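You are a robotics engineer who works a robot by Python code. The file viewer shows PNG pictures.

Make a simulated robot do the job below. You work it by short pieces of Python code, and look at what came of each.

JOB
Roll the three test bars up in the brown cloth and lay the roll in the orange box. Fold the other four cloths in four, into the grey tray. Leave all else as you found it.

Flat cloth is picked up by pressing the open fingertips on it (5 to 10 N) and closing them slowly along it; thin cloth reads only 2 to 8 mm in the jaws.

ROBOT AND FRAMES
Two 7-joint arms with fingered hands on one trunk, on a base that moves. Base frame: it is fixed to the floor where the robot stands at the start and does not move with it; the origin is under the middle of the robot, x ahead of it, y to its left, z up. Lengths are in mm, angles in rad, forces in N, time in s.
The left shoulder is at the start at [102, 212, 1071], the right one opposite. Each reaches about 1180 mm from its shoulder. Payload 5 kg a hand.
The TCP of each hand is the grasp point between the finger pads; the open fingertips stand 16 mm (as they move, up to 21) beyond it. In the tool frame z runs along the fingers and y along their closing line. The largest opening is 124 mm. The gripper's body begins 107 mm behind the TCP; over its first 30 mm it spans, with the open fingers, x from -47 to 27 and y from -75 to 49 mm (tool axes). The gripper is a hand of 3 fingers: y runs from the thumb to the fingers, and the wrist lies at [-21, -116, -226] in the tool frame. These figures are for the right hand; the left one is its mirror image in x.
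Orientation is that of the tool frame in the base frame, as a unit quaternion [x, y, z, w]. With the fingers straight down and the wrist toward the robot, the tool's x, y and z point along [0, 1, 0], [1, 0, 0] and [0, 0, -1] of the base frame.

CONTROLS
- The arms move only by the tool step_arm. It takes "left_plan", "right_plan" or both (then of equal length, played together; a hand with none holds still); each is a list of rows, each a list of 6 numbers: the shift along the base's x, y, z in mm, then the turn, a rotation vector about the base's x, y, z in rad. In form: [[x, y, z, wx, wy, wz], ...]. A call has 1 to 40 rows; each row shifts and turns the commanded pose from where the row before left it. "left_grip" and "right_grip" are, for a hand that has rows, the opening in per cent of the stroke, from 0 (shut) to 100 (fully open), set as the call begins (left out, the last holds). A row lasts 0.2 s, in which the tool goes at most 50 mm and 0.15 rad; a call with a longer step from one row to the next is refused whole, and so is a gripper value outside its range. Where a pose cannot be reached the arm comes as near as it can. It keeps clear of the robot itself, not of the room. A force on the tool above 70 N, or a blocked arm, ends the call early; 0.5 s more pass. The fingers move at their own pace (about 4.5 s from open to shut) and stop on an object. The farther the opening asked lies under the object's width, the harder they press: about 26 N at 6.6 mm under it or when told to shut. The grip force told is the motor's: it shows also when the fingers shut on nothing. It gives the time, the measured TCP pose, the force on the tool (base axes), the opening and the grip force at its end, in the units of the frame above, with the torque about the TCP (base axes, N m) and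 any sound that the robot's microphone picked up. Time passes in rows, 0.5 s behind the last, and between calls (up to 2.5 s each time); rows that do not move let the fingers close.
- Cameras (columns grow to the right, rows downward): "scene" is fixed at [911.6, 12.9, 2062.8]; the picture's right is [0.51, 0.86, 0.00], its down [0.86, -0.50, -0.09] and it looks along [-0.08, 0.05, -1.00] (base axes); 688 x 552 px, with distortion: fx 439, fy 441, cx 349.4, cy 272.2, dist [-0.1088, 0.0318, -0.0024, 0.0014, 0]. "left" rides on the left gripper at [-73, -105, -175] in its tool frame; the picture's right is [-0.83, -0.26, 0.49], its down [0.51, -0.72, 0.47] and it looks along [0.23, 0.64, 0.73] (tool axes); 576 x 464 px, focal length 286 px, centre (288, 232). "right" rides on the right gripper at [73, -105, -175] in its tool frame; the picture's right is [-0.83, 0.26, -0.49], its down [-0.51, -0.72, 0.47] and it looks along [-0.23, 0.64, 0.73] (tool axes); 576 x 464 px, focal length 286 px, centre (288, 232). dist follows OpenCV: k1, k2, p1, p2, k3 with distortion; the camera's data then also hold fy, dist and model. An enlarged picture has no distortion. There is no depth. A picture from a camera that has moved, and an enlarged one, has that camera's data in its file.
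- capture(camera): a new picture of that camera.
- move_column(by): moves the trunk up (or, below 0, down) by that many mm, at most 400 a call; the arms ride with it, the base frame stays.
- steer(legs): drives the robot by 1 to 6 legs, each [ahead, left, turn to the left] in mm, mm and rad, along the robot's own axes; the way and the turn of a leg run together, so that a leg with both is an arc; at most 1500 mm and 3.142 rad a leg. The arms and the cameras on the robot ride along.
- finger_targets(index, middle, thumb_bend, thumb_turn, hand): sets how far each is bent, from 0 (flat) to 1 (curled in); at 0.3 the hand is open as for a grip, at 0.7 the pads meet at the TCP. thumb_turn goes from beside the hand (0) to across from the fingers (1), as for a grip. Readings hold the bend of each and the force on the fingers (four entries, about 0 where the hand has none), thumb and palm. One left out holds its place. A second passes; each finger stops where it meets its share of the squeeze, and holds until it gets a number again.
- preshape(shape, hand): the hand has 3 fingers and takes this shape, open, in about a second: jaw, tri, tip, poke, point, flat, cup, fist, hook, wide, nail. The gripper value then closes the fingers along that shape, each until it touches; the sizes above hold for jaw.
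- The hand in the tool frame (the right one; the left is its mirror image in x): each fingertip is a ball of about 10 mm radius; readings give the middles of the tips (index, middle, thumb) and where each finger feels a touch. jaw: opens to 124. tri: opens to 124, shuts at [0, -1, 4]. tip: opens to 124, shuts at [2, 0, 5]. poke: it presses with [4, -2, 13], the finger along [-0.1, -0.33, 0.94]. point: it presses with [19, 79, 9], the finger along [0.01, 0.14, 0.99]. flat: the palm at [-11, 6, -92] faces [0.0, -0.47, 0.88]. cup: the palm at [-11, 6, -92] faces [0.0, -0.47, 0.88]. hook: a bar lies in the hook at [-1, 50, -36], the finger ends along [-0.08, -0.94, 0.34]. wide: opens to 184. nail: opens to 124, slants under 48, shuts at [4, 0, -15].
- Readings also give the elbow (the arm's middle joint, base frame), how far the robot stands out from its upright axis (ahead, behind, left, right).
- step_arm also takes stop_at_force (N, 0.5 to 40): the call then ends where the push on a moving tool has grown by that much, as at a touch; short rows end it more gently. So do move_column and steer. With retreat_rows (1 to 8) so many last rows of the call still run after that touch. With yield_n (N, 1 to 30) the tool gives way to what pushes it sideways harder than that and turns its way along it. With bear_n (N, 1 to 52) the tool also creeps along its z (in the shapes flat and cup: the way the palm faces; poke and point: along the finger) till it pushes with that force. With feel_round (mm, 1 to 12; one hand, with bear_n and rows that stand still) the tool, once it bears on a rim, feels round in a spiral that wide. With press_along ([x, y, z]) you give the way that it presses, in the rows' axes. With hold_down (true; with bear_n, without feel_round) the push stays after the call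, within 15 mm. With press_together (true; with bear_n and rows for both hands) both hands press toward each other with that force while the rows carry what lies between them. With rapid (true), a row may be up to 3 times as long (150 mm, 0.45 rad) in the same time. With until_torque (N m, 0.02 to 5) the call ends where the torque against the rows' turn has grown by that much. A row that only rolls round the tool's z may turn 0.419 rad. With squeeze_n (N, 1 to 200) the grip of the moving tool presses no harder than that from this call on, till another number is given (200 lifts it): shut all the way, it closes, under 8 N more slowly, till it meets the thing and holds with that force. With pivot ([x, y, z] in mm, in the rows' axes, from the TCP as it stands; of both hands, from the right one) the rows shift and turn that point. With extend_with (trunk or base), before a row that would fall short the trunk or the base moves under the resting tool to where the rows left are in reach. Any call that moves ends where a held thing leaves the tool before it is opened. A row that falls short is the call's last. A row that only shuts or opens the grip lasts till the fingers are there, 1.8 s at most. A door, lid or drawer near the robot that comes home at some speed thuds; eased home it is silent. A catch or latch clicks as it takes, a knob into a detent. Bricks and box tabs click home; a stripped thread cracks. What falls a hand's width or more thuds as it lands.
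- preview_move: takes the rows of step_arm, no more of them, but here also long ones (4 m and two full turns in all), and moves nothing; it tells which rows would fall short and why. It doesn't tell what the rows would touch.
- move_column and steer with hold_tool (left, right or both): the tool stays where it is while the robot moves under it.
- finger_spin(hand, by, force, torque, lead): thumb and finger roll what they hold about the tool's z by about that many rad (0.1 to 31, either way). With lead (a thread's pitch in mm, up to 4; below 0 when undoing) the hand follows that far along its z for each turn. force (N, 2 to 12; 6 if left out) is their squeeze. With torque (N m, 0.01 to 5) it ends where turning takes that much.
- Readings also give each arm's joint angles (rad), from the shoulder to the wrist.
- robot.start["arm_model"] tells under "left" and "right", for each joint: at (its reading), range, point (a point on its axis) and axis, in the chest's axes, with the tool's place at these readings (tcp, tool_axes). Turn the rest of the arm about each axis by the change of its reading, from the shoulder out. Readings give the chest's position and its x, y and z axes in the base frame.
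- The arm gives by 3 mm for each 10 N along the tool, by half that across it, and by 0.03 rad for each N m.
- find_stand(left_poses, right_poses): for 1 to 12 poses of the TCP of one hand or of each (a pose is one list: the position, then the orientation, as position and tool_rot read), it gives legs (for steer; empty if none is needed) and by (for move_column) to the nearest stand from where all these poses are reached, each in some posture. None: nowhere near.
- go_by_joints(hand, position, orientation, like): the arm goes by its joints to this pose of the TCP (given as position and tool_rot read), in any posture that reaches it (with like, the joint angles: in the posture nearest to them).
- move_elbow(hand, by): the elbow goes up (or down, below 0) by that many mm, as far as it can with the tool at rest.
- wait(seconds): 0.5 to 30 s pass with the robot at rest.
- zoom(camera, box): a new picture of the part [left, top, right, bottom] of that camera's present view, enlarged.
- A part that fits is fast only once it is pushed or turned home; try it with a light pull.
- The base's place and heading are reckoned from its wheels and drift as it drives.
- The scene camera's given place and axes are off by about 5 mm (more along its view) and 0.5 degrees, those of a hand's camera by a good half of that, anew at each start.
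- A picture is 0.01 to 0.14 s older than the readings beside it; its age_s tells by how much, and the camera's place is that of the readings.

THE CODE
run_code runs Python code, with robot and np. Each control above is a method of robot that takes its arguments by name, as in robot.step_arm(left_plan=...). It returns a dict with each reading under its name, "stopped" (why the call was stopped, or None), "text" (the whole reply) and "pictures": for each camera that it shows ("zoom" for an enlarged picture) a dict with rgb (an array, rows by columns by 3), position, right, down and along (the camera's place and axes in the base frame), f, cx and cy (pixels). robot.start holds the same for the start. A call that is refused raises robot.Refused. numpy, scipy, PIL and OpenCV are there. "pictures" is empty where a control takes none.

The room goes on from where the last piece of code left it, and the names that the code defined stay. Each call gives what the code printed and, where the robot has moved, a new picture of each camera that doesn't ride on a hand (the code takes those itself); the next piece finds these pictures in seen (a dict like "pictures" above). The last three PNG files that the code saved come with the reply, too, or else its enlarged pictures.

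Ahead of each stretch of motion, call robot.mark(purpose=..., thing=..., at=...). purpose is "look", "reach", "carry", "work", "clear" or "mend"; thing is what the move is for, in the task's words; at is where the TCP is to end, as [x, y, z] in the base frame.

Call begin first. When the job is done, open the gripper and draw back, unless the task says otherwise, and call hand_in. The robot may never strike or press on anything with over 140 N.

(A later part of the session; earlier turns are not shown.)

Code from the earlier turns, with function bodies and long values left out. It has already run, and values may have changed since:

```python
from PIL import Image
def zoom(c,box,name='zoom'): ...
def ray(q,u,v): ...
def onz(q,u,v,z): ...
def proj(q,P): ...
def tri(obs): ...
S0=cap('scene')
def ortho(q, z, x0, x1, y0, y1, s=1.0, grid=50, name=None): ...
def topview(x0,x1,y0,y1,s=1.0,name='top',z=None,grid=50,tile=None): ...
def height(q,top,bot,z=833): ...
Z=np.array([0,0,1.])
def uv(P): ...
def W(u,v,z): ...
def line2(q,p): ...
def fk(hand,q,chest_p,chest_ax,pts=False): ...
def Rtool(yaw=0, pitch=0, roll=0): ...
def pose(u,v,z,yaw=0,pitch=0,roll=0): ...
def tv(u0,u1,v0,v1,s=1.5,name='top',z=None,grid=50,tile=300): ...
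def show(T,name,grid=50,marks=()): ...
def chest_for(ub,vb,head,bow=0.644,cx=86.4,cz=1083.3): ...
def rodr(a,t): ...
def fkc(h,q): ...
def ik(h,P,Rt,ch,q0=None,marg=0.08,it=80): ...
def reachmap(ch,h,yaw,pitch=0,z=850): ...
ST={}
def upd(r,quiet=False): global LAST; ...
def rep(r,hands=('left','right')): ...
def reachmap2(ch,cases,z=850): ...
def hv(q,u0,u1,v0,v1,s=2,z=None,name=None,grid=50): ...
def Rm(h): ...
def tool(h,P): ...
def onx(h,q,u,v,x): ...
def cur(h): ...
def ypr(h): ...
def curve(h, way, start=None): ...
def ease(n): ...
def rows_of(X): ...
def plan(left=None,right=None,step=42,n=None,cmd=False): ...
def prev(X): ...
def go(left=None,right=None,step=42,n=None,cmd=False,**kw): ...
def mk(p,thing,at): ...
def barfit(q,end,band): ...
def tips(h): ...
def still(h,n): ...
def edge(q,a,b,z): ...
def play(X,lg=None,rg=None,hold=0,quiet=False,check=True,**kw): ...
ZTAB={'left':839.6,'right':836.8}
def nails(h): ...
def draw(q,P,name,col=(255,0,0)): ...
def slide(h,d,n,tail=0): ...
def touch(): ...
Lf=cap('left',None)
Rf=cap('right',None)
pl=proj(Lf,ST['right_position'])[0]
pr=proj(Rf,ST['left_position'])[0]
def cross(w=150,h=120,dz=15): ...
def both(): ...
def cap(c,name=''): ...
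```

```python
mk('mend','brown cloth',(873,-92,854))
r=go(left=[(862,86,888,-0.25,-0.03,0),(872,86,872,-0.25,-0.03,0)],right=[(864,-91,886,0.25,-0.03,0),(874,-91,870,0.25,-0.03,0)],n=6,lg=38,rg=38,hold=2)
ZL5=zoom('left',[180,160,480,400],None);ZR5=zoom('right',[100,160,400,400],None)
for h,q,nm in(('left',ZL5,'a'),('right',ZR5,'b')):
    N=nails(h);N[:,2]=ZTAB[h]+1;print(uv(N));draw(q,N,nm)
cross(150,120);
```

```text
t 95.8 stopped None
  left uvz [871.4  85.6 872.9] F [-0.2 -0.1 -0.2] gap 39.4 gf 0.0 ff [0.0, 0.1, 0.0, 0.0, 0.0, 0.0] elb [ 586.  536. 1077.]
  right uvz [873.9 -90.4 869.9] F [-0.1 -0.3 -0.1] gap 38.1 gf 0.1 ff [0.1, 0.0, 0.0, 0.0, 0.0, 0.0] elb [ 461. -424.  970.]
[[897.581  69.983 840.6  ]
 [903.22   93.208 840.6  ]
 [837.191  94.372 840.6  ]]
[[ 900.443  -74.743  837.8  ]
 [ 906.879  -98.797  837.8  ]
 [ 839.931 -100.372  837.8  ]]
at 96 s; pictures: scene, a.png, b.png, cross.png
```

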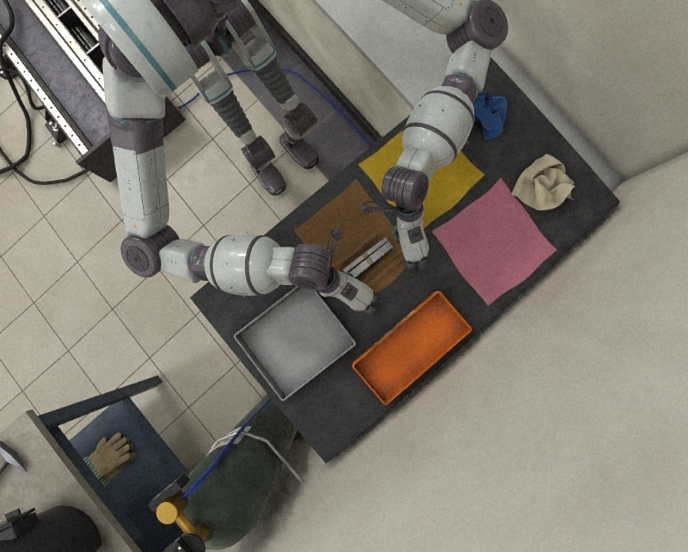

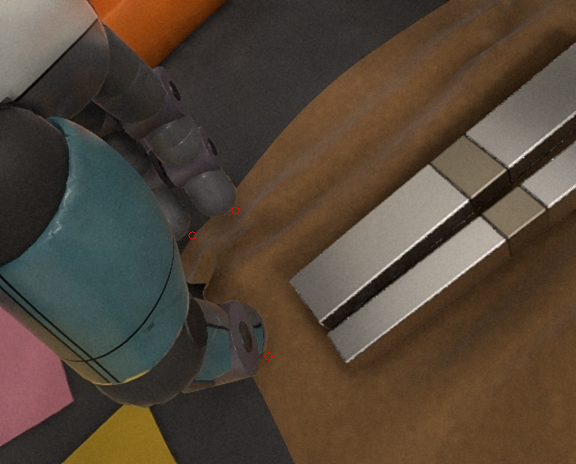

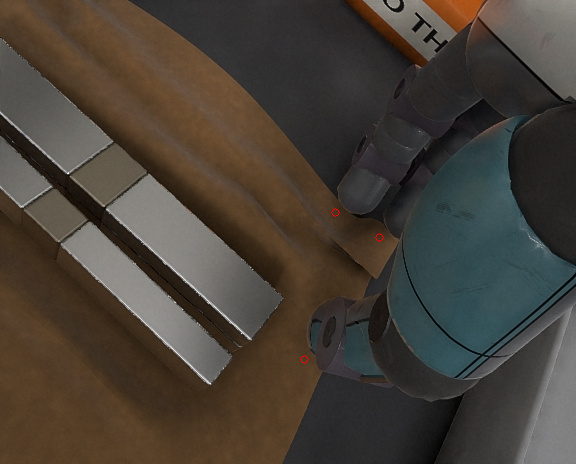

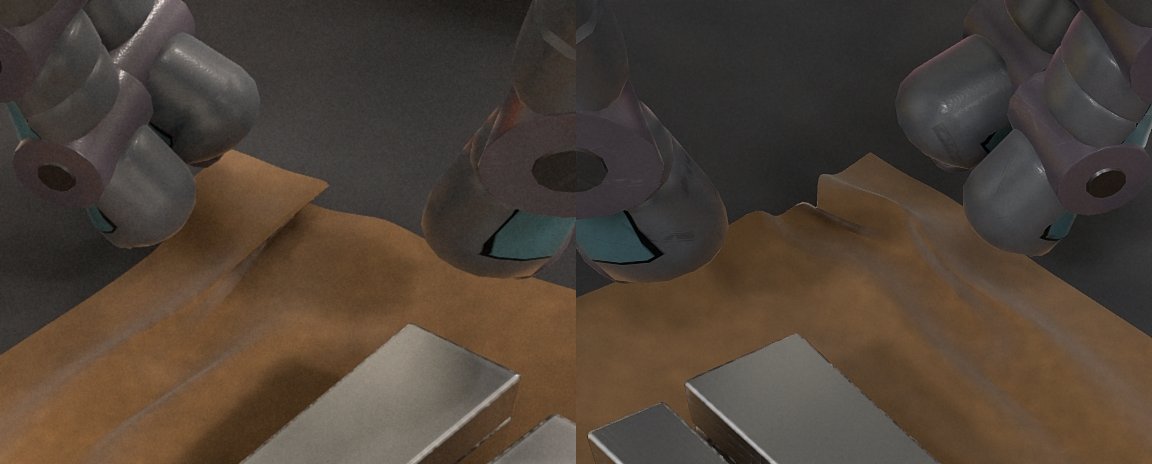

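```python
r=go(left=[(870,83,856,-0.25,-0.03,0)],right=[(871,-88,853.5,0.25,-0.03,0)],n=3,quiet=True)
r=play({h:still(h,3) for h in('left','right')},bear_n=8);touch()
r=play({'left':slide('left',[-6,1,0],8,8),'right':slide('right',[-6,-1,0],8,8)},lg=0,rg=0,bear_n=8,squeeze_n=7);touch()
cross(120,96);ZL5=zoom('left',[180,160,480,400],'a');ZR5=zoom('right',[100,160,400,400],'b')
```

```text
t 97.6 stopped None
  left uvz [870.1  82.5 855.6] F [0.3 0.2 6.6] gap 40.0 gf 0.0 ff [2.7, 0.0, 0.0, 0.0, 0.1, 0.0] elb [ 584.  534. 1071.]
  right uvz [871.  -88.  853.7] F [ 1.4 -1.3  6.9] gap 38.3 gf 0.0 ff [5.1, 0.1, 0.0, 0.0, 0.0, 0.0] elb [ 453. -423.  964.]
   left touch [[-13.4, 29.4, 16.4], None, None] tips [[-8.5, 28.3, 4.9], [15.4, 28.0, 5.3], [0.1, -29.8, 3.0]]
   right touch [[12.9, 29.3, 16.1], None, None] tips [[8.3, 27.5, 4.8], [-16.4, 28.8, 5.2], [-1.1, -29.9, 4.5]]
t 103.6 stopped None
  left uvz [864.   83.9 855.4] F [ 1.3 -1.3  6.4] gap 0.0 gf 7.1 ff [0.0, 0.0, 0.0, 0.0, 1.4, 0.1] elb [ 582.  536. 1069.]
  right uvz [865.3 -88.7 853.5] F [0.2 1.5 9.7] gap 0.0 gf 6.8 ff [0.1, 0.0, 0.0, 0.0, 0.1, 0.0] elb [ 450. -425.  964.]
   left touch [None, None, [-4.2, -14.0, 16.2]] tips [[-8.1, 4.3, 4.4], [16.3, 2.7, 5.7], [0.4, -10.2, 3.8]]
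   right touch None tips [[8.3, 2.8, 4.8], [-14.7, 0.0, 4.7], [-2.4, -9.2, 3.8]]
at 104 s; pictures: scene, cross.png, a.png, b.png
```

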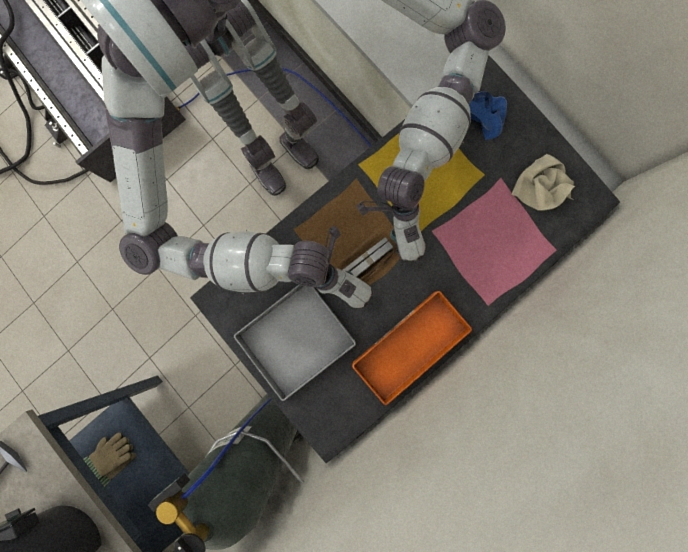

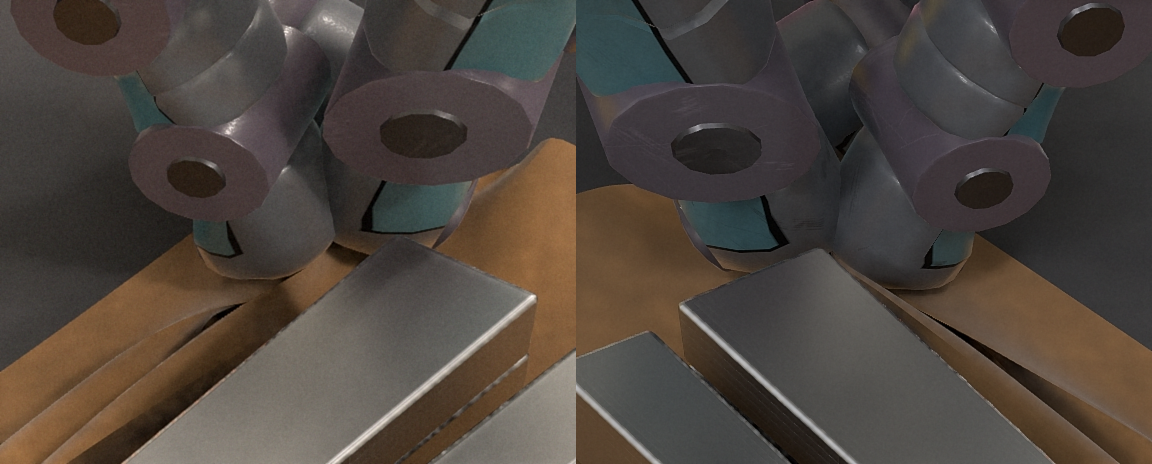

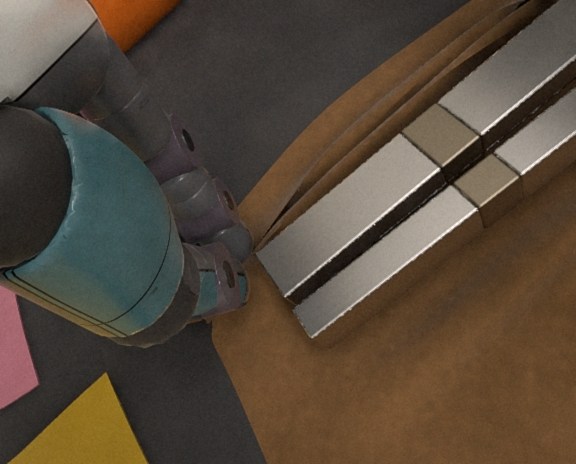

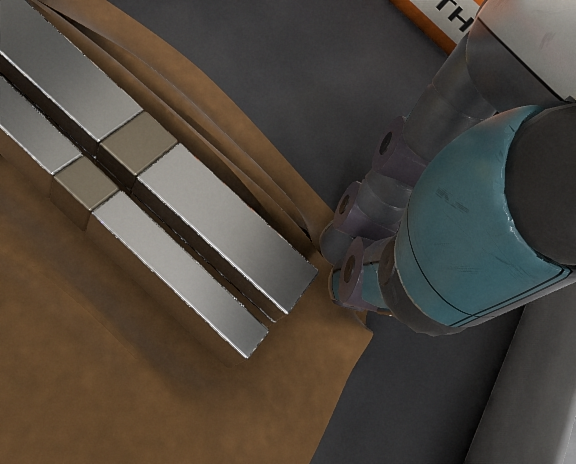

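```python
r=go(left=[(864,84,876,-0.25,-0.03,0)],right=[(865,-89,875,0.25,-0.03,0)],n=4,lg=0,rg=0,squeeze_n=20);touch()
cross(120,96);ZL5=zoom('left',[180,160,480,400],'a');ZR5=zoom('right',[100,160,400,400],'b')
```

```text
t 105.0 stopped None
  left uvz [864.3  84.8 872.3] F [-0.1 -0.3 -0.3] gap 0.0 gf 20.1 ff [0.0, 0.0, 0.1, 0.0, 0.1, 0.0] elb [ 586.  536. 1077.]
  right uvz [865.1 -89.9 870.8] F [ 0.  -0.3 -0.3] gap 0.0 gf 17.3 ff [0.0, 0.1, 0.1, 0.0, 0.0, 0.0] elb [ 455. -426.  969.]
   left touch None tips [[-6.2, 4.0, 5.2], [14.7, -0.1, 4.7], [2.8, -7.0, 1.8]]
   right touch None tips [[8.0, 3.5, 5.9], [-16.3, 3.5, 4.6], [-3.5, -5.7, 2.9]]
at 106 s; pictures: scene, cross.png, a.png, b.png
```

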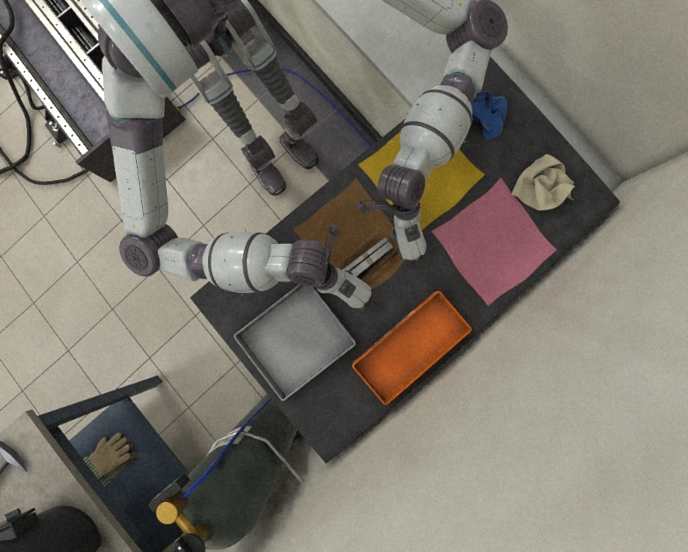

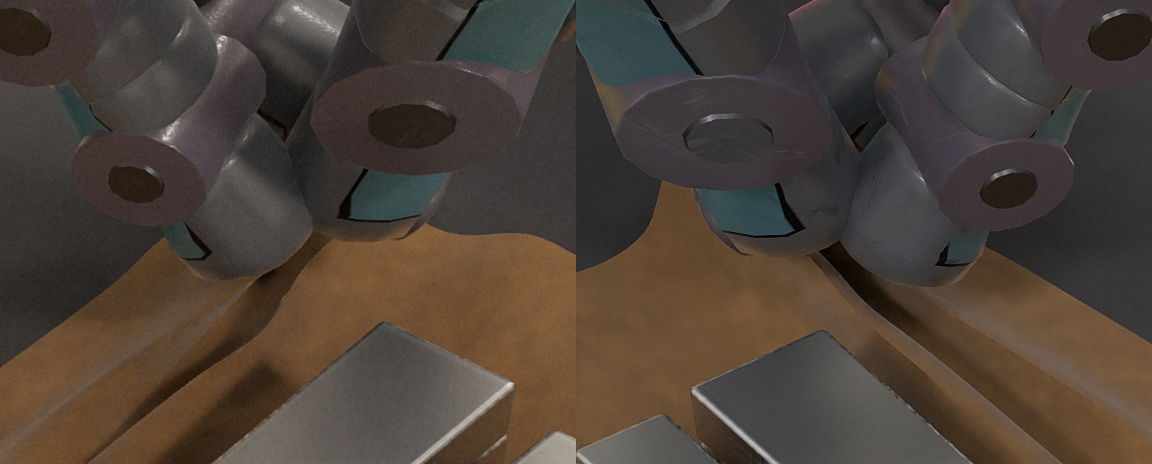

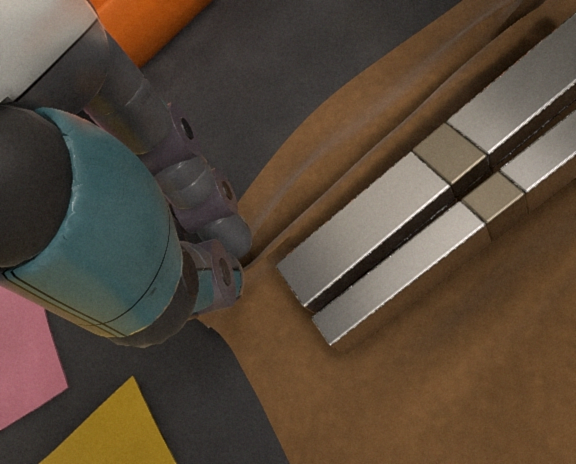

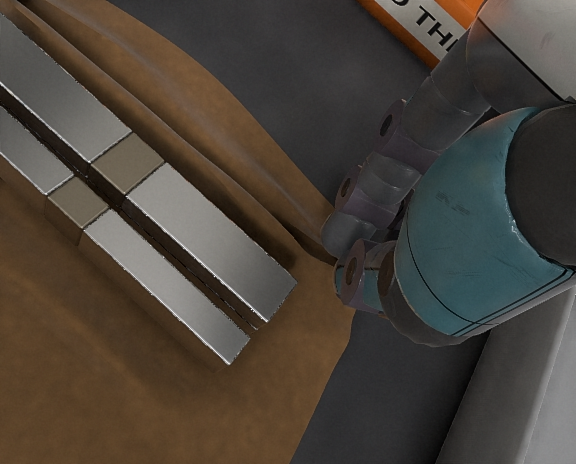

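```python
a=zoom('left',[290,130,510,307],'a');b=zoom('right',[66,130,286,307],'b')
```

```text
at 106 s; pictures: a.png, b.png
```

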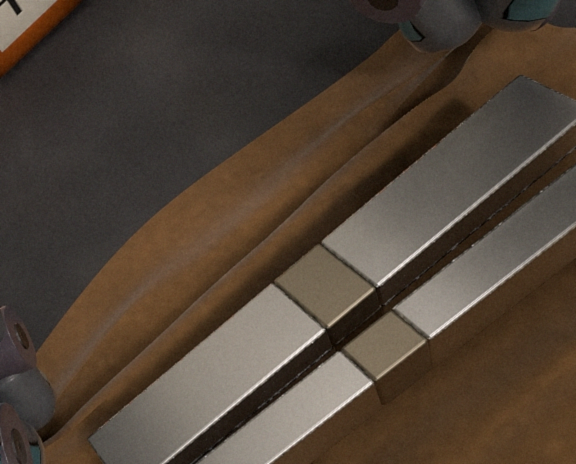

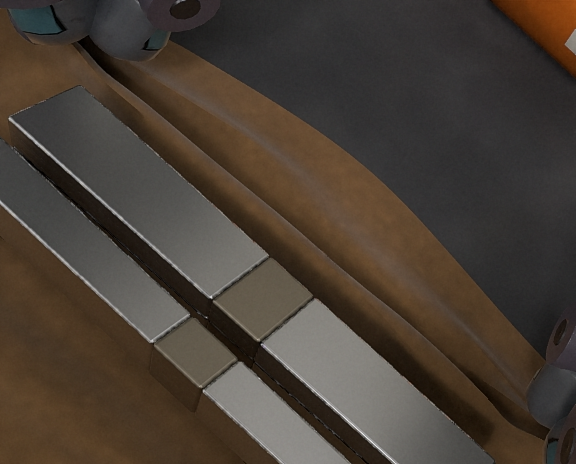

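```python
T=tv(780,940,-130,130,4,'c',z=848,grid=10)
def hat(q,p,u):
    o,d=ray(q,*p);o=uv(o);d=uv(d);return o+d*(u-o[0])/d[0]
print('band',[uv(onz(b,*p,857.4)) for p in [(269,257),(315,298),(213,297)]])
for p in [(310,245),(335,200),(355,163)]: print(p,[hat(b,p,u).round(1) for u in (860,870,880,890,900,910)])
```

```text
band [array([845.85 ,   7.029, 857.4  ]), array([845.653,  -9.438, 857.4  ]), array([827.456,   7.796, 857.4  ])]
(310, 245) [array([860. ,   4. , 851.5]), array([870. ,   8.2, 833.4]), array([880. ,  12.4, 815.2]), array([890. ,  16.7, 797.1]), array([900. ,  20.9, 778.9]), array([910. ,  25.2, 760.8])]
(335, 200) [array([860. ,   2.8, 878.3]), array([870. ,   6.9, 862.6]), array([880. ,  11. , 846.9]), array([890. ,  15.2, 831.2]), array([900. ,  19.3, 815.5]), array([910. ,  23.4, 799.8])]
(355, 163) [array([860. ,   2.1, 896.7]), array([870. ,   6.1, 882.7]), array([880. ,  10.2, 868.7]), array([890. ,  14.3, 854.7]), array([900. ,  18.3, 840.7]), array([910. ,  22.4, 826.7])]
at 106 s; pictures: c.png
```

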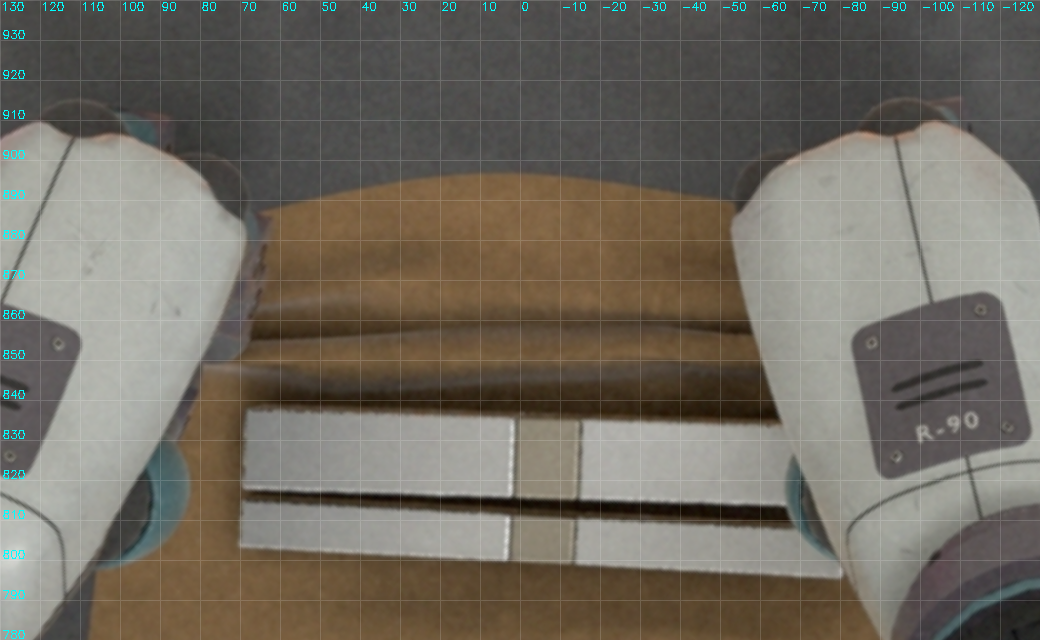

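```python
mk('mend','brown cloth',(880,0,880))
r=go(left=[(868,100,895,-0.25,0,0),(885,190,885,-0.3,0,0)],right=[(872,-80,895,0.15,0,0),(880,-10,900,0,0,0)],step=30,quiet=True)
upd(robot.preshape(shape='tip',hand='right'),True)
r=go(right=[(881,3,880,-0.02,0,0)],n=5,rg=22,hold=13)
print(ST['right_fingertips'],uv(nails('right')))
def look(c,P,w=120,name=None):
    q=cap(c,None);p=proj(q,P)[0];H,Wd=q['rgb'].shape[:2];h=w*H/Wd
    x0=int(np.clip(p[0]-w/2,0,Wd-w));y0=int(np.clip(p[1]-h/2,0,H-h))
    return zoom(c,[x0,y0,x0+w,int(y0+h)],name)
def pair(P,wl=110,wr=200,name='pair'):
    a=look('left',P,wl);b=look('right',P,wr);Image.fromarray(np.hstack([a['rgb'],b['rgb']])).save(name+'.png');return a,b
a,b=pair(W(878,3,852))
```

```text
t 112.7 stopped None
  right uvz [881.2   2.5 880.5] F [ 0.1 -0.4  0.2] gap 21.6 gf 0.1 ff [0.0, 0.0, 0.0, 0.0, 0.1, 0.0] elb [ 506. -334.  939.]
[[2.3, 20.1, 4.8], [-12.0, -4.2, -57.5], [0.0, -21.7, 4.1]] [[902.761   4.381 864.14 ]
 [878.347  -9.433 926.505]
 [854.422   3.077 863.475]]
at 113 s; pictures: scene, pair.png
```

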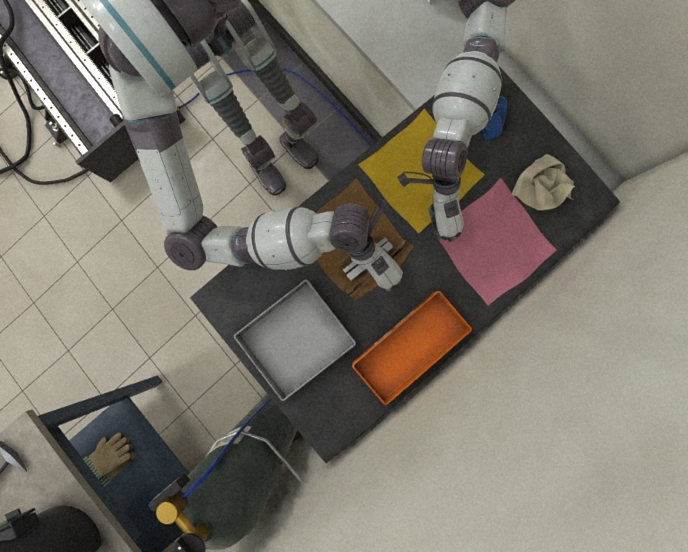

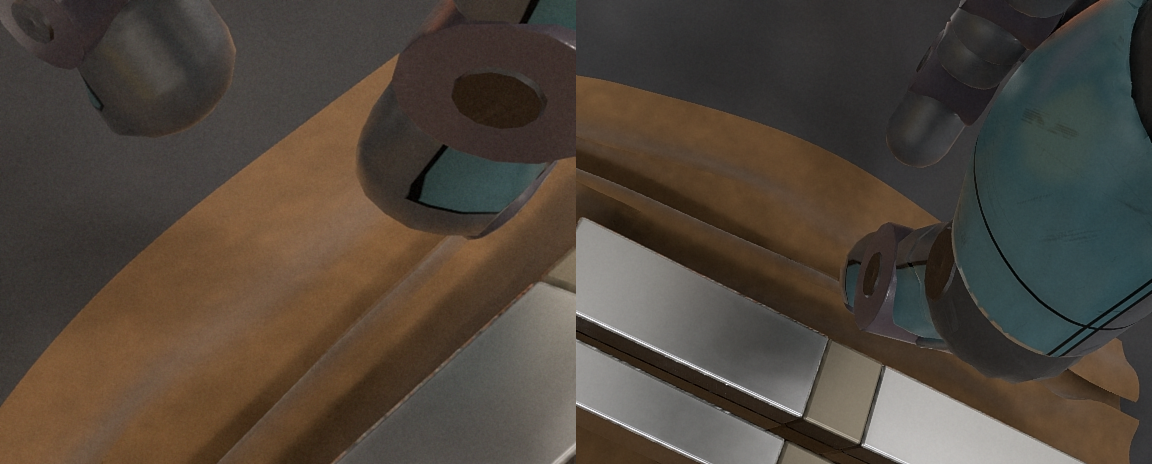

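```python
r=go(right=[(882,3,853,-0.02,0,0)],n=5,rg=17)
touch();a,b=pair(W(878,3,848),80,130)
```

```text
t 114.0 stopped None
  right uvz [881.8   2.6 854.3] F [-0.1 -0.2  3.7] gap 14.9 gf 0.2 ff [3.0, 0.0, 0.0, 0.0, 0.4, 0.0] elb [ 497. -337.  932.]
   left touch None tips [[-9.0, 6.4, 5.4], [16.0, 4.9, 3.2], [1.0, -8.5, 2.2]]
   right touch [[6.4, 21.3, 16.9], None, [4.7, -24.0, 16.0]] tips [[3.3, 18.3, 5.1], [-12.4, -3.9, -57.3], [0.3, -19.3, 4.2]]
at 114 s; pictures: scene, pair.png
```

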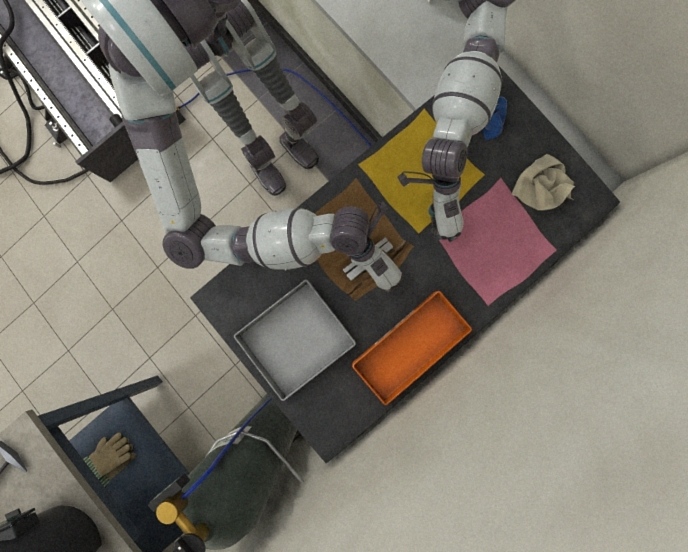

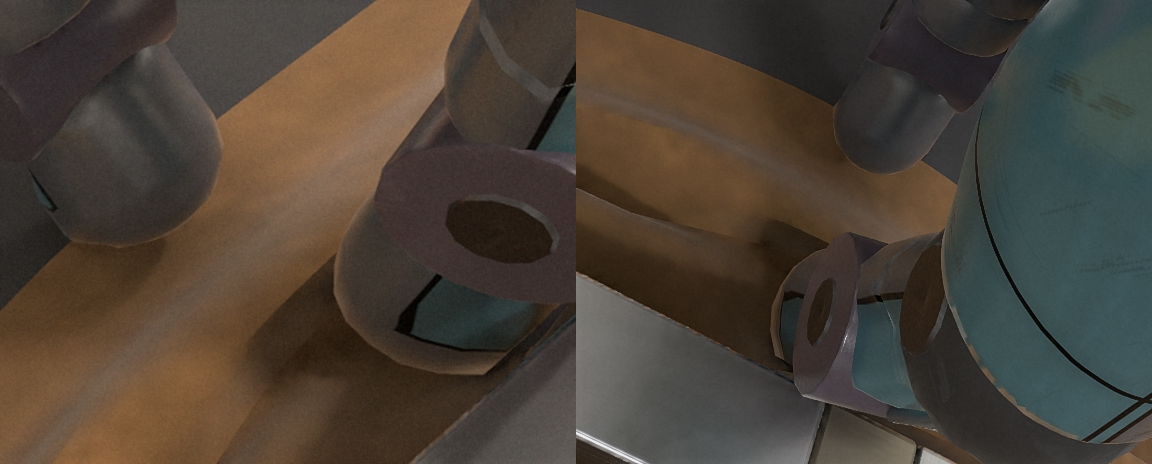

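```python
r=play({'right':slide('right',[-6,0,0],5,5)},rg=0,bear_n=6,squeeze_n=6)
touch();a,b=pair(W(876,3,848),80,130)
```

```text
t 116.5 stopped None
  right uvz [876.7   2.6 854.4] F [ 0.6 -0.2  5.5] gap 0.0 gf 6.3 ff [4.2, 0.1, 0.1, 0.0, 0.6, 0.1] elb [ 494. -338.  931.]
   left touch None tips [[-9.0, 6.4, 5.4], [16.0, 4.9, 3.2], [1.0, -8.5, 2.2]]
   right touch [[7.3, 14.9, 17.6], None, [4.6, -13.1, 17.4]] tips [[2.4, 10.1, 5.7], [-11.9, -2.7, -70.8], [-0.6, -8.2, 3.8]]
at 116 s; pictures: scene, pair.png
```

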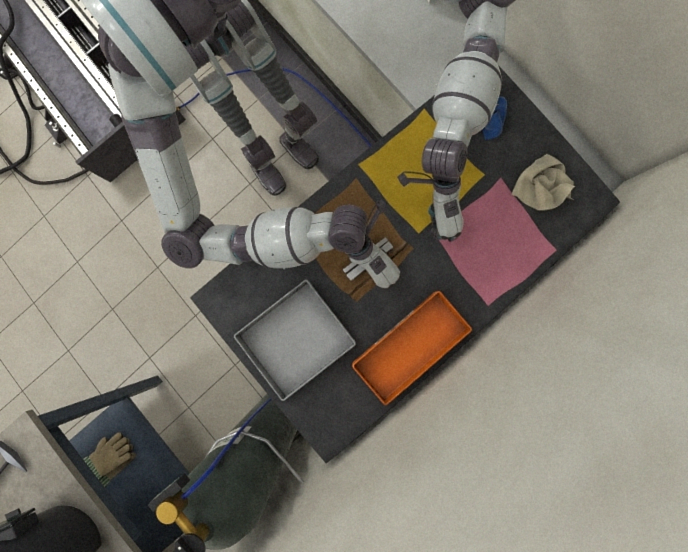

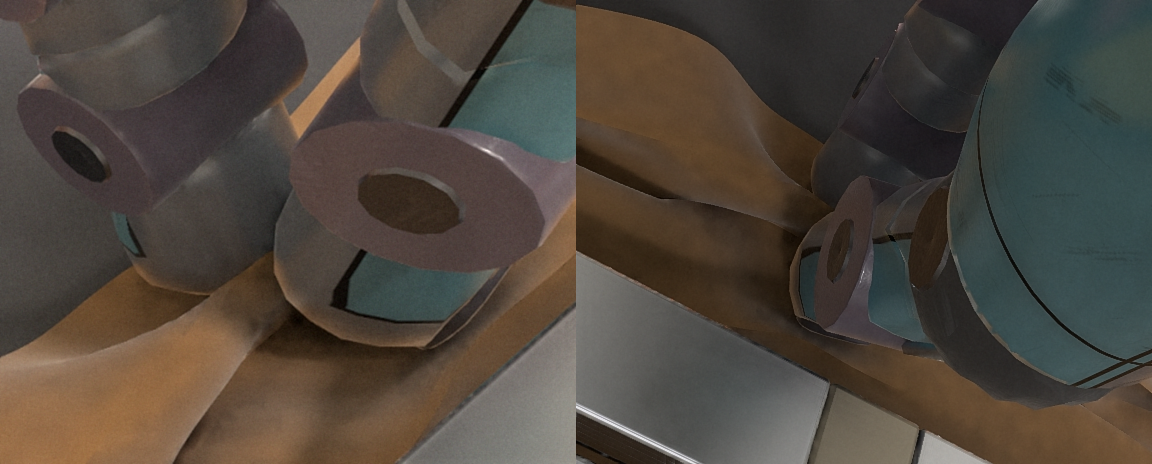

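```python
a,b=pair(W(876,40,850),170,230)
T=tv(780,940,-130,130,4,'c',z=848,grid=10)
```

```text
at 116 s; pictures: pair.png, c.png
```

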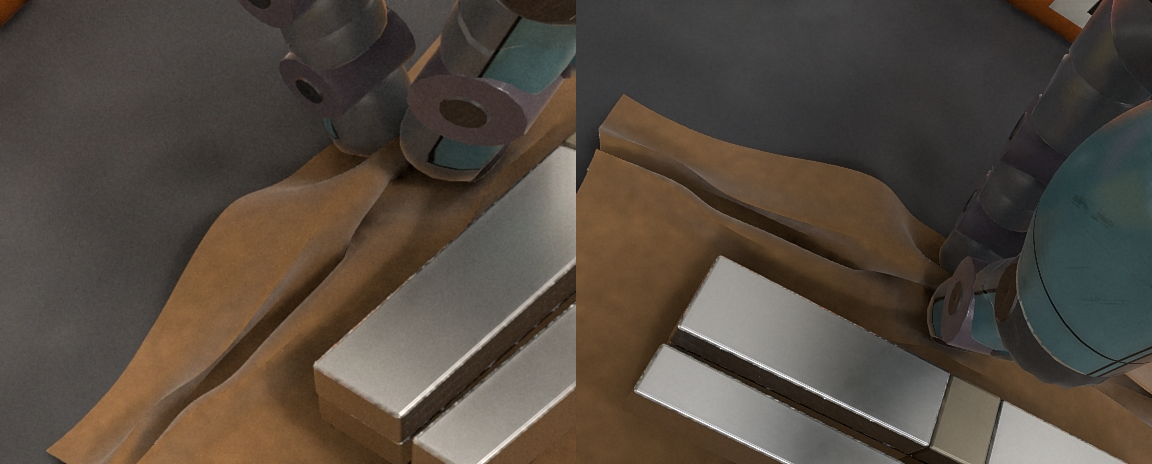

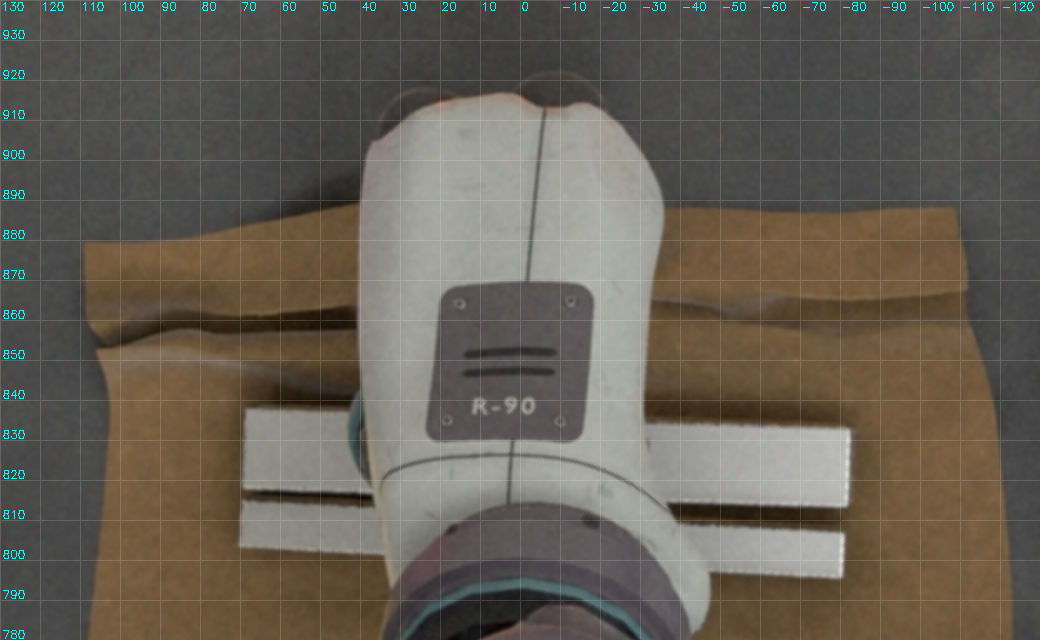

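```python
def shifted(q,d):
    q=dict(q);q['position']=np.array(q['position'])+W(*d);return q
# align the left camera to the right one on the bar's corners
for pa,pb in [((314,368),(720-576,256)),((400,416),(678-576,327))]:
    print(uv(onz(a,*pa,860.2)),uv(onz(b,*pb,857.4)))
d=np.mean([uv(onz(b,*pb,857.4))-uv(onz(a,*pa,860.2)) for pa,pb in [((314,368),(720-576,256)),((400,416),(678-576,327))]],0);print(d)
a2=shifted(a,d)
for pa,pb in [((48,452),(623-576,95)),((222,212),(865-576,170)),((240,198),(880-576,177)),((285,178),(910-576,212))]:
    P,e=tri([(a2,*pa),(b,*pb)]);print(uv(P),e)
```

```text
[845.373  68.762 860.2  ] [847.565  72.893 857.4  ]
[827.046  68.448 860.2  ] [828.165  73.328 857.4  ]
[ 1.656  4.505 -2.8  ]
[886.528 117.627 836.747] [0.2, 0.2]
[894.146  47.905 850.27 ] [0.7, 0.7]
[893.175  43.215 851.562] [1.1, 1.1]
[894.806  27.583 840.617] [0.7, 0.7]
at 116 s; pictures: none, as the robot has not moved
```

```python
mk('mend','brown cloth',(890,10,885))
r=go(right=[(877,2,880,-0.02,0,0),(870,-60,900,0.15,0,0),(870,-170,890,0.3,0,0)],rg=20,quiet=True)
upd(robot.preshape(shape='tip',hand='left'),True)
r=go(left=[(888,120,900,-0.9,0,0),(888,12,890,-1.57,0,0)],lg=48,step=34)
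a,b=pair(W(885,10,845),260,200)
T=tv(780,940,-130,130,4,'c',z=842,grid=10)
```

```text
t 122.9 stopped None
  left uvz [888.1  11.6 890.2] F [-0.4 -0.1  0.2] gap 49.4 gf 0.1 ff [0.0, 0.0, 0.0, 0.0, 0.1, 0.0] elb [ 633.  473. 1108.]
at 123 s; pictures: scene, pair.png, c.png
```

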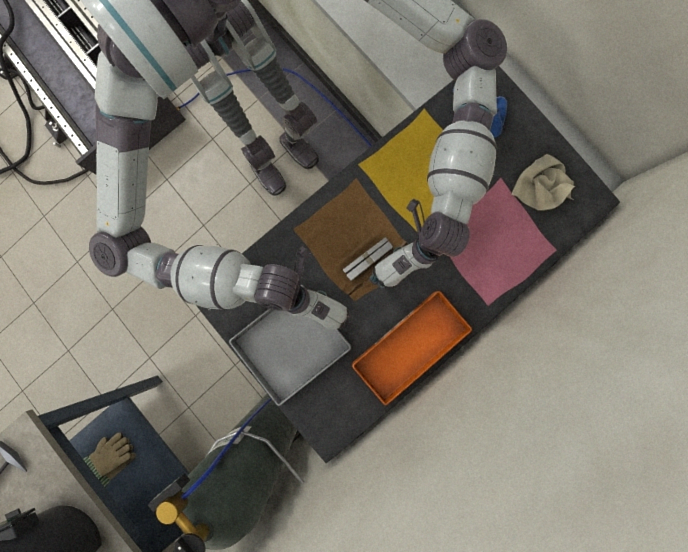

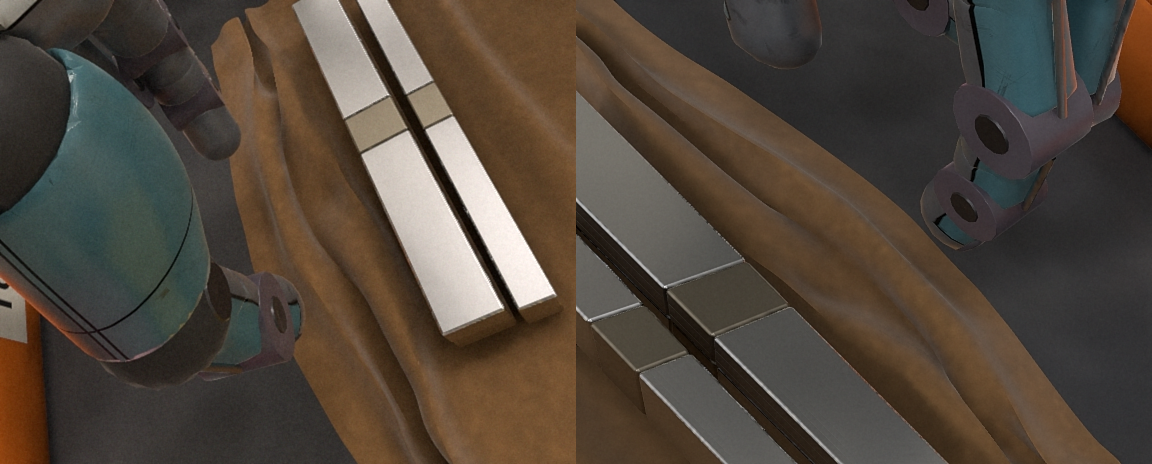

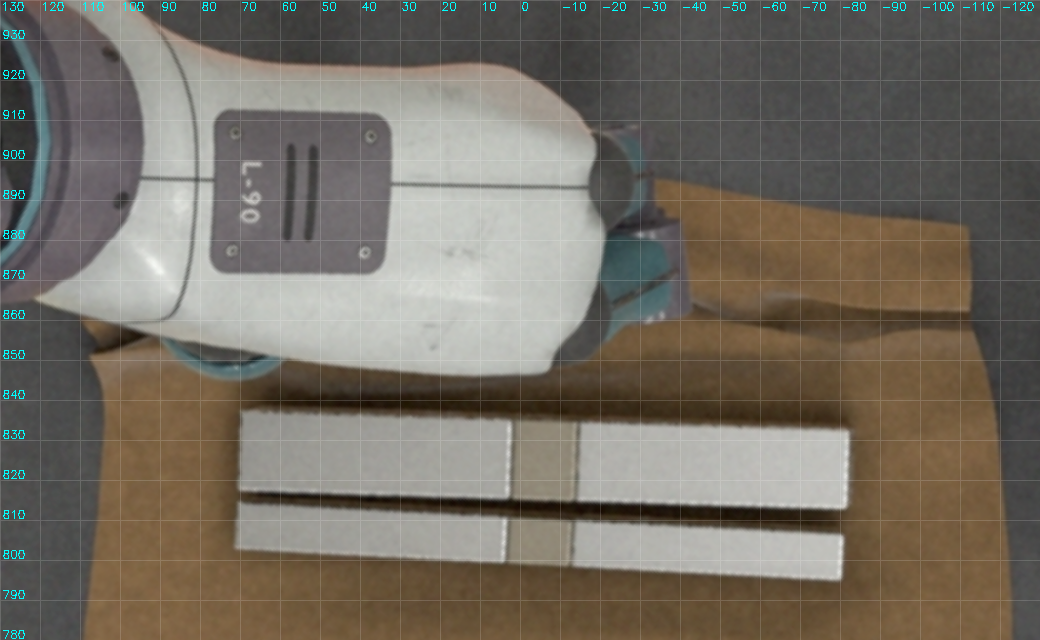

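```python
rep(LAST);touch();print(uv(tips('right')))
T=tv(700,1020,-480,-120,2,'a',z=890,grid=50)
print([uv(onz(S0,*p,890)) for p in [(306,280),(235,336),(283,401),(355,344)]])
print([uv(onz(a,*p,840.6)) for p in [(232,190),(248,260),(297,350),(352,463),(212,48)]],uv(nails('left')))
```

```text
t 122.9 stopped None
  left uvz [888.1  11.6 890.2] F [-0.4 -0.1  0.2] gap 49.4 gf 0.1 ff [0.0, 0.0, 0.0, 0.0, 0.1, 0.0] elb [ 633.  473. 1108.]
  right uvz [ 869.2 -169.8  887. ] F [ 0.2 -0.2  0. ] gap 23.0 gf 0.0 ff [0.0, 0.0, 0.0, 0.0, 0.0, 0.0] elb [ 420. -478. 1000.]
   left touch None tips [[-1.2, 33.7, 4.3], [12.8, -3.5, -56.6], [-0.1, -35.3, 4.0]]
   right touch None tips [[2.4, 19.3, 5.2], [-12.1, -4.1, -56.9], [0.6, -19.5, 2.9]]
[[ 886.954 -161.824  881.742]
 [ 868.886 -182.096  944.006]
 [ 850.44  -175.052  884.134]]
[array([ 756.67 , -175.718,  890.   ]), array([ 748.287, -417.596,  890.   ]), array([ 962.412, -428.161,  890.   ]), array([ 970.87 , -185.263,  890.   ])]
[array([903.442, -22.162, 840.6  ]), array([906.071,   9.87 , 840.6  ]), array([898.436,  49.101, 840.6  ]), array([892.929,  87.262, 840.6  ]), array([ 890.247, -100.826,  840.6  ])] [[886.713 -23.635 874.397]
 [901.029  13.48  935.275]
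 [888.205  51.858 873.207]]
at 123 s; pictures: a.png
```

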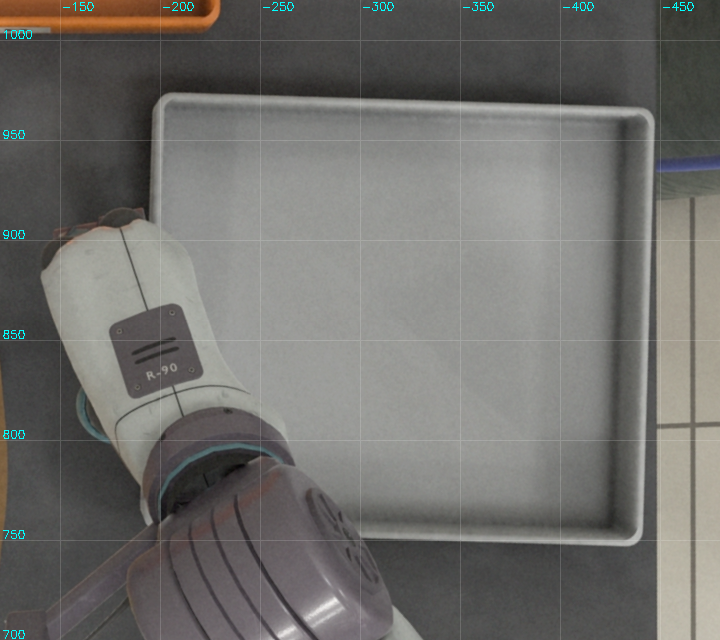

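```python
mk('mend','brown cloth',(895,0,856))
r=go(left=[(895,0,870,-1.57,0,0),(895,0,856,-1.57,0,0)],n=4,quiet=True)
r=play({'left':still('left',3)},bear_n=7);touch()
r=play({'left':still('left',8)},lg=24,bear_n=7,squeeze_n=6);touch()
a,b=pair(W(893,0,848),200,130)
```

```text
t 125.2 stopped None
  left uvz [895.4  -0.6 854.8] F [-0.9  0.3  7.8] gap 49.7 gf 0.1 ff [2.6, 0.0, 0.0, 0.1, 3.5, 0.1] elb [ 635.  457. 1093.]
   left touch [[-4.0, 36.3, 15.7], None, [-5.2, -40.1, 15.9]] tips [[-1.2, 33.5, 5.6], [12.8, -3.5, -56.6], [-0.1, -35.3, 4.0]]
   right touch None tips [[2.4, 19.3, 5.2], [-12.1, -4.1, -56.9], [0.6, -19.5, 2.9]]
t 127.7 stopped None
  left uvz [894.7  -0.4 854.6] F [ 0.2 -1.   7.7] gap 18.6 gf 1.5 ff [2.9, 0.0, 0.0, 0.0, 4.5, 0.1] elb [ 635.  458. 1092.]
   left touch [[-7.4, 17.7, 16.0], None, [-4.0, -20.9, 15.7]] tips [[-3.6, 15.9, 3.5], [13.2, -3.9, -63.7], [-0.8, -17.3, 3.2]]
   right touch None tips [[2.4, 19.3, 5.2], [-12.1, -4.1, -56.9], [0.6, -19.5, 2.9]]
at 128 s; pictures: scene, pair.png
```

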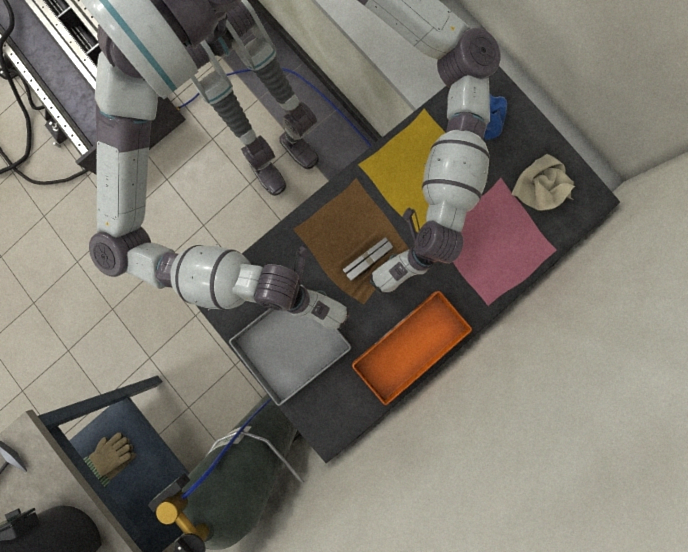

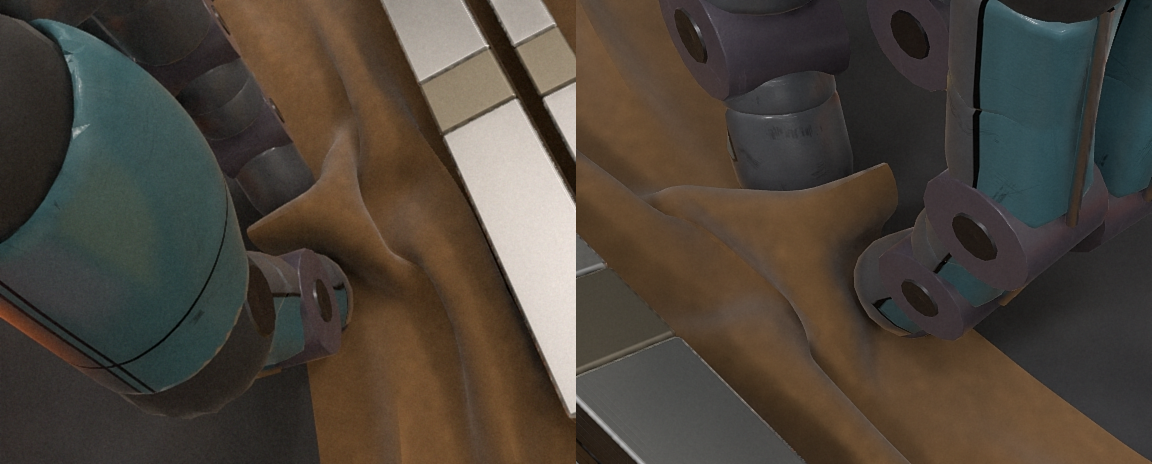

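```python
r=play({'left':still('left',6)},lg=0,bear_n=5,squeeze_n=7);touch()
mk('work','brown cloth',(880,0,885))
r=go(left=[(892,0,872,-1.57,0,0),(880,0,888,-1.57,0,0)],n=5,lg=0,squeeze_n=14);touch()
a,b=pair(W(880,0,865),240,170)
```

```text
t 129.1 stopped None
  left uvz [895.2   0.3 853.5] F [-0.7  0.7  5.7] gap 13.5 gf 7.1 ff [0.9, 0.1, 0.0, 0.0, 5.1, 0.1] elb [ 634.  457. 1092.]
   left touch [[-7.4, 10.8, 15.0], None, [-5.0, -13.8, 15.4]] tips [[-4.1, 9.6, 3.2], [12.0, -3.3, -70.6], [-0.3, -10.6, 2.0]]
   right touch None tips [[2.4, 19.3, 5.2], [-12.1, -4.1, -56.9], [0.6, -19.5, 2.9]]
t 130.6 stopped None
  left uvz [879.9  -0.6 885.4] F [-0.3 -0.1 -0.7] gap 8.9 gf 14.3 ff [0.0, 0.0, 0.0, 0.0, 0.0, 0.0] elb [ 635.  469. 1104.]
   left touch None tips [[-3.7, 8.6, 4.3], [12.0, -3.3, -70.6], [-0.3, -10.6, 2.0]]
   right touch None tips [[2.4, 19.3, 5.2], [-12.1, -4.1, -56.9], [0.6, -19.5, 2.9]]
at 131 s; pictures: scene, pair.png
```

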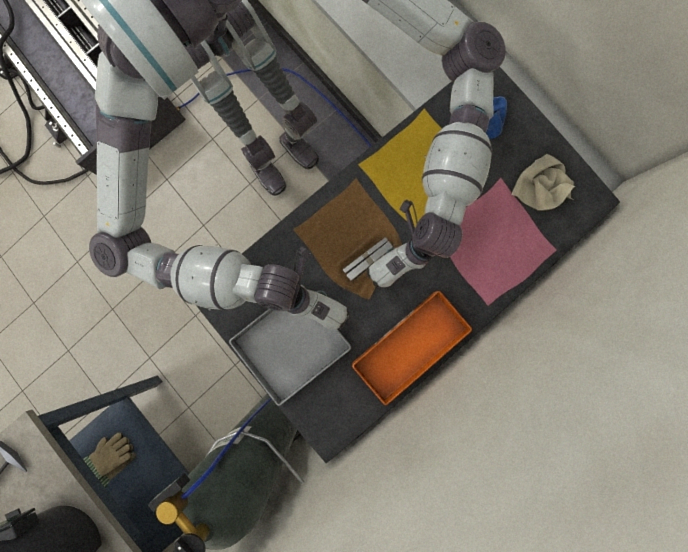

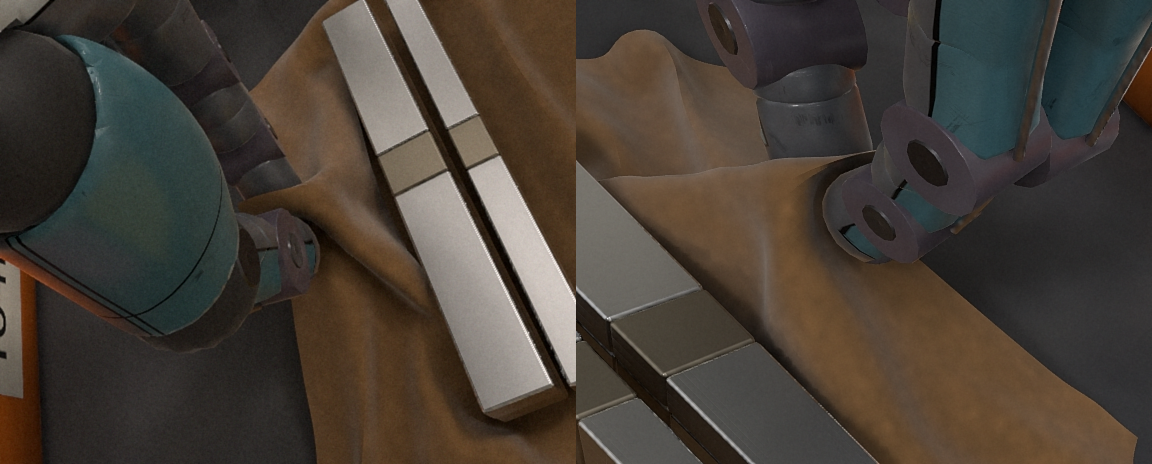

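```python
def nipz(h,hh): return ZTAB[h]+hh+4.5
mk('work','brown cloth',(805,0,880))
r=go(left=[(862,-2,nipz('left',56),-1.57,0,0.15),(835,-4,nipz('left',59),-1.57,0,0.35),(812,-5,nipz('left',46),-1.57,0,0.55),(803,-5,nipz('left',36),-1.57,0,0.6)],step=22,hold=2);touch()
a,b=pair(W(830,0,860),400,260)
T=tv(740,940,-130,130,4,'c',z=855,grid=10)
```

```text
t 134.4 stopped None
  left uvz [803.9  -4.1 879.6] F [ 1.3 -0.3 -0.3] gap 8.6 gf 13.5 ff [0.0, 0.1, 0.0, 0.0, 0.0, 0.0] elb [ 580.  540. 1071.]
   left touch None tips [[-3.7, 8.6, 4.3], [12.0, -3.3, -70.6], [0.3, -11.3, 2.5]]
   right touch None tips [[2.4, 19.3, 5.2], [-12.1, -4.1, -56.9], [0.6, -19.5, 2.9]]
at 136 s; pictures: scene, pair.png, c.png
```

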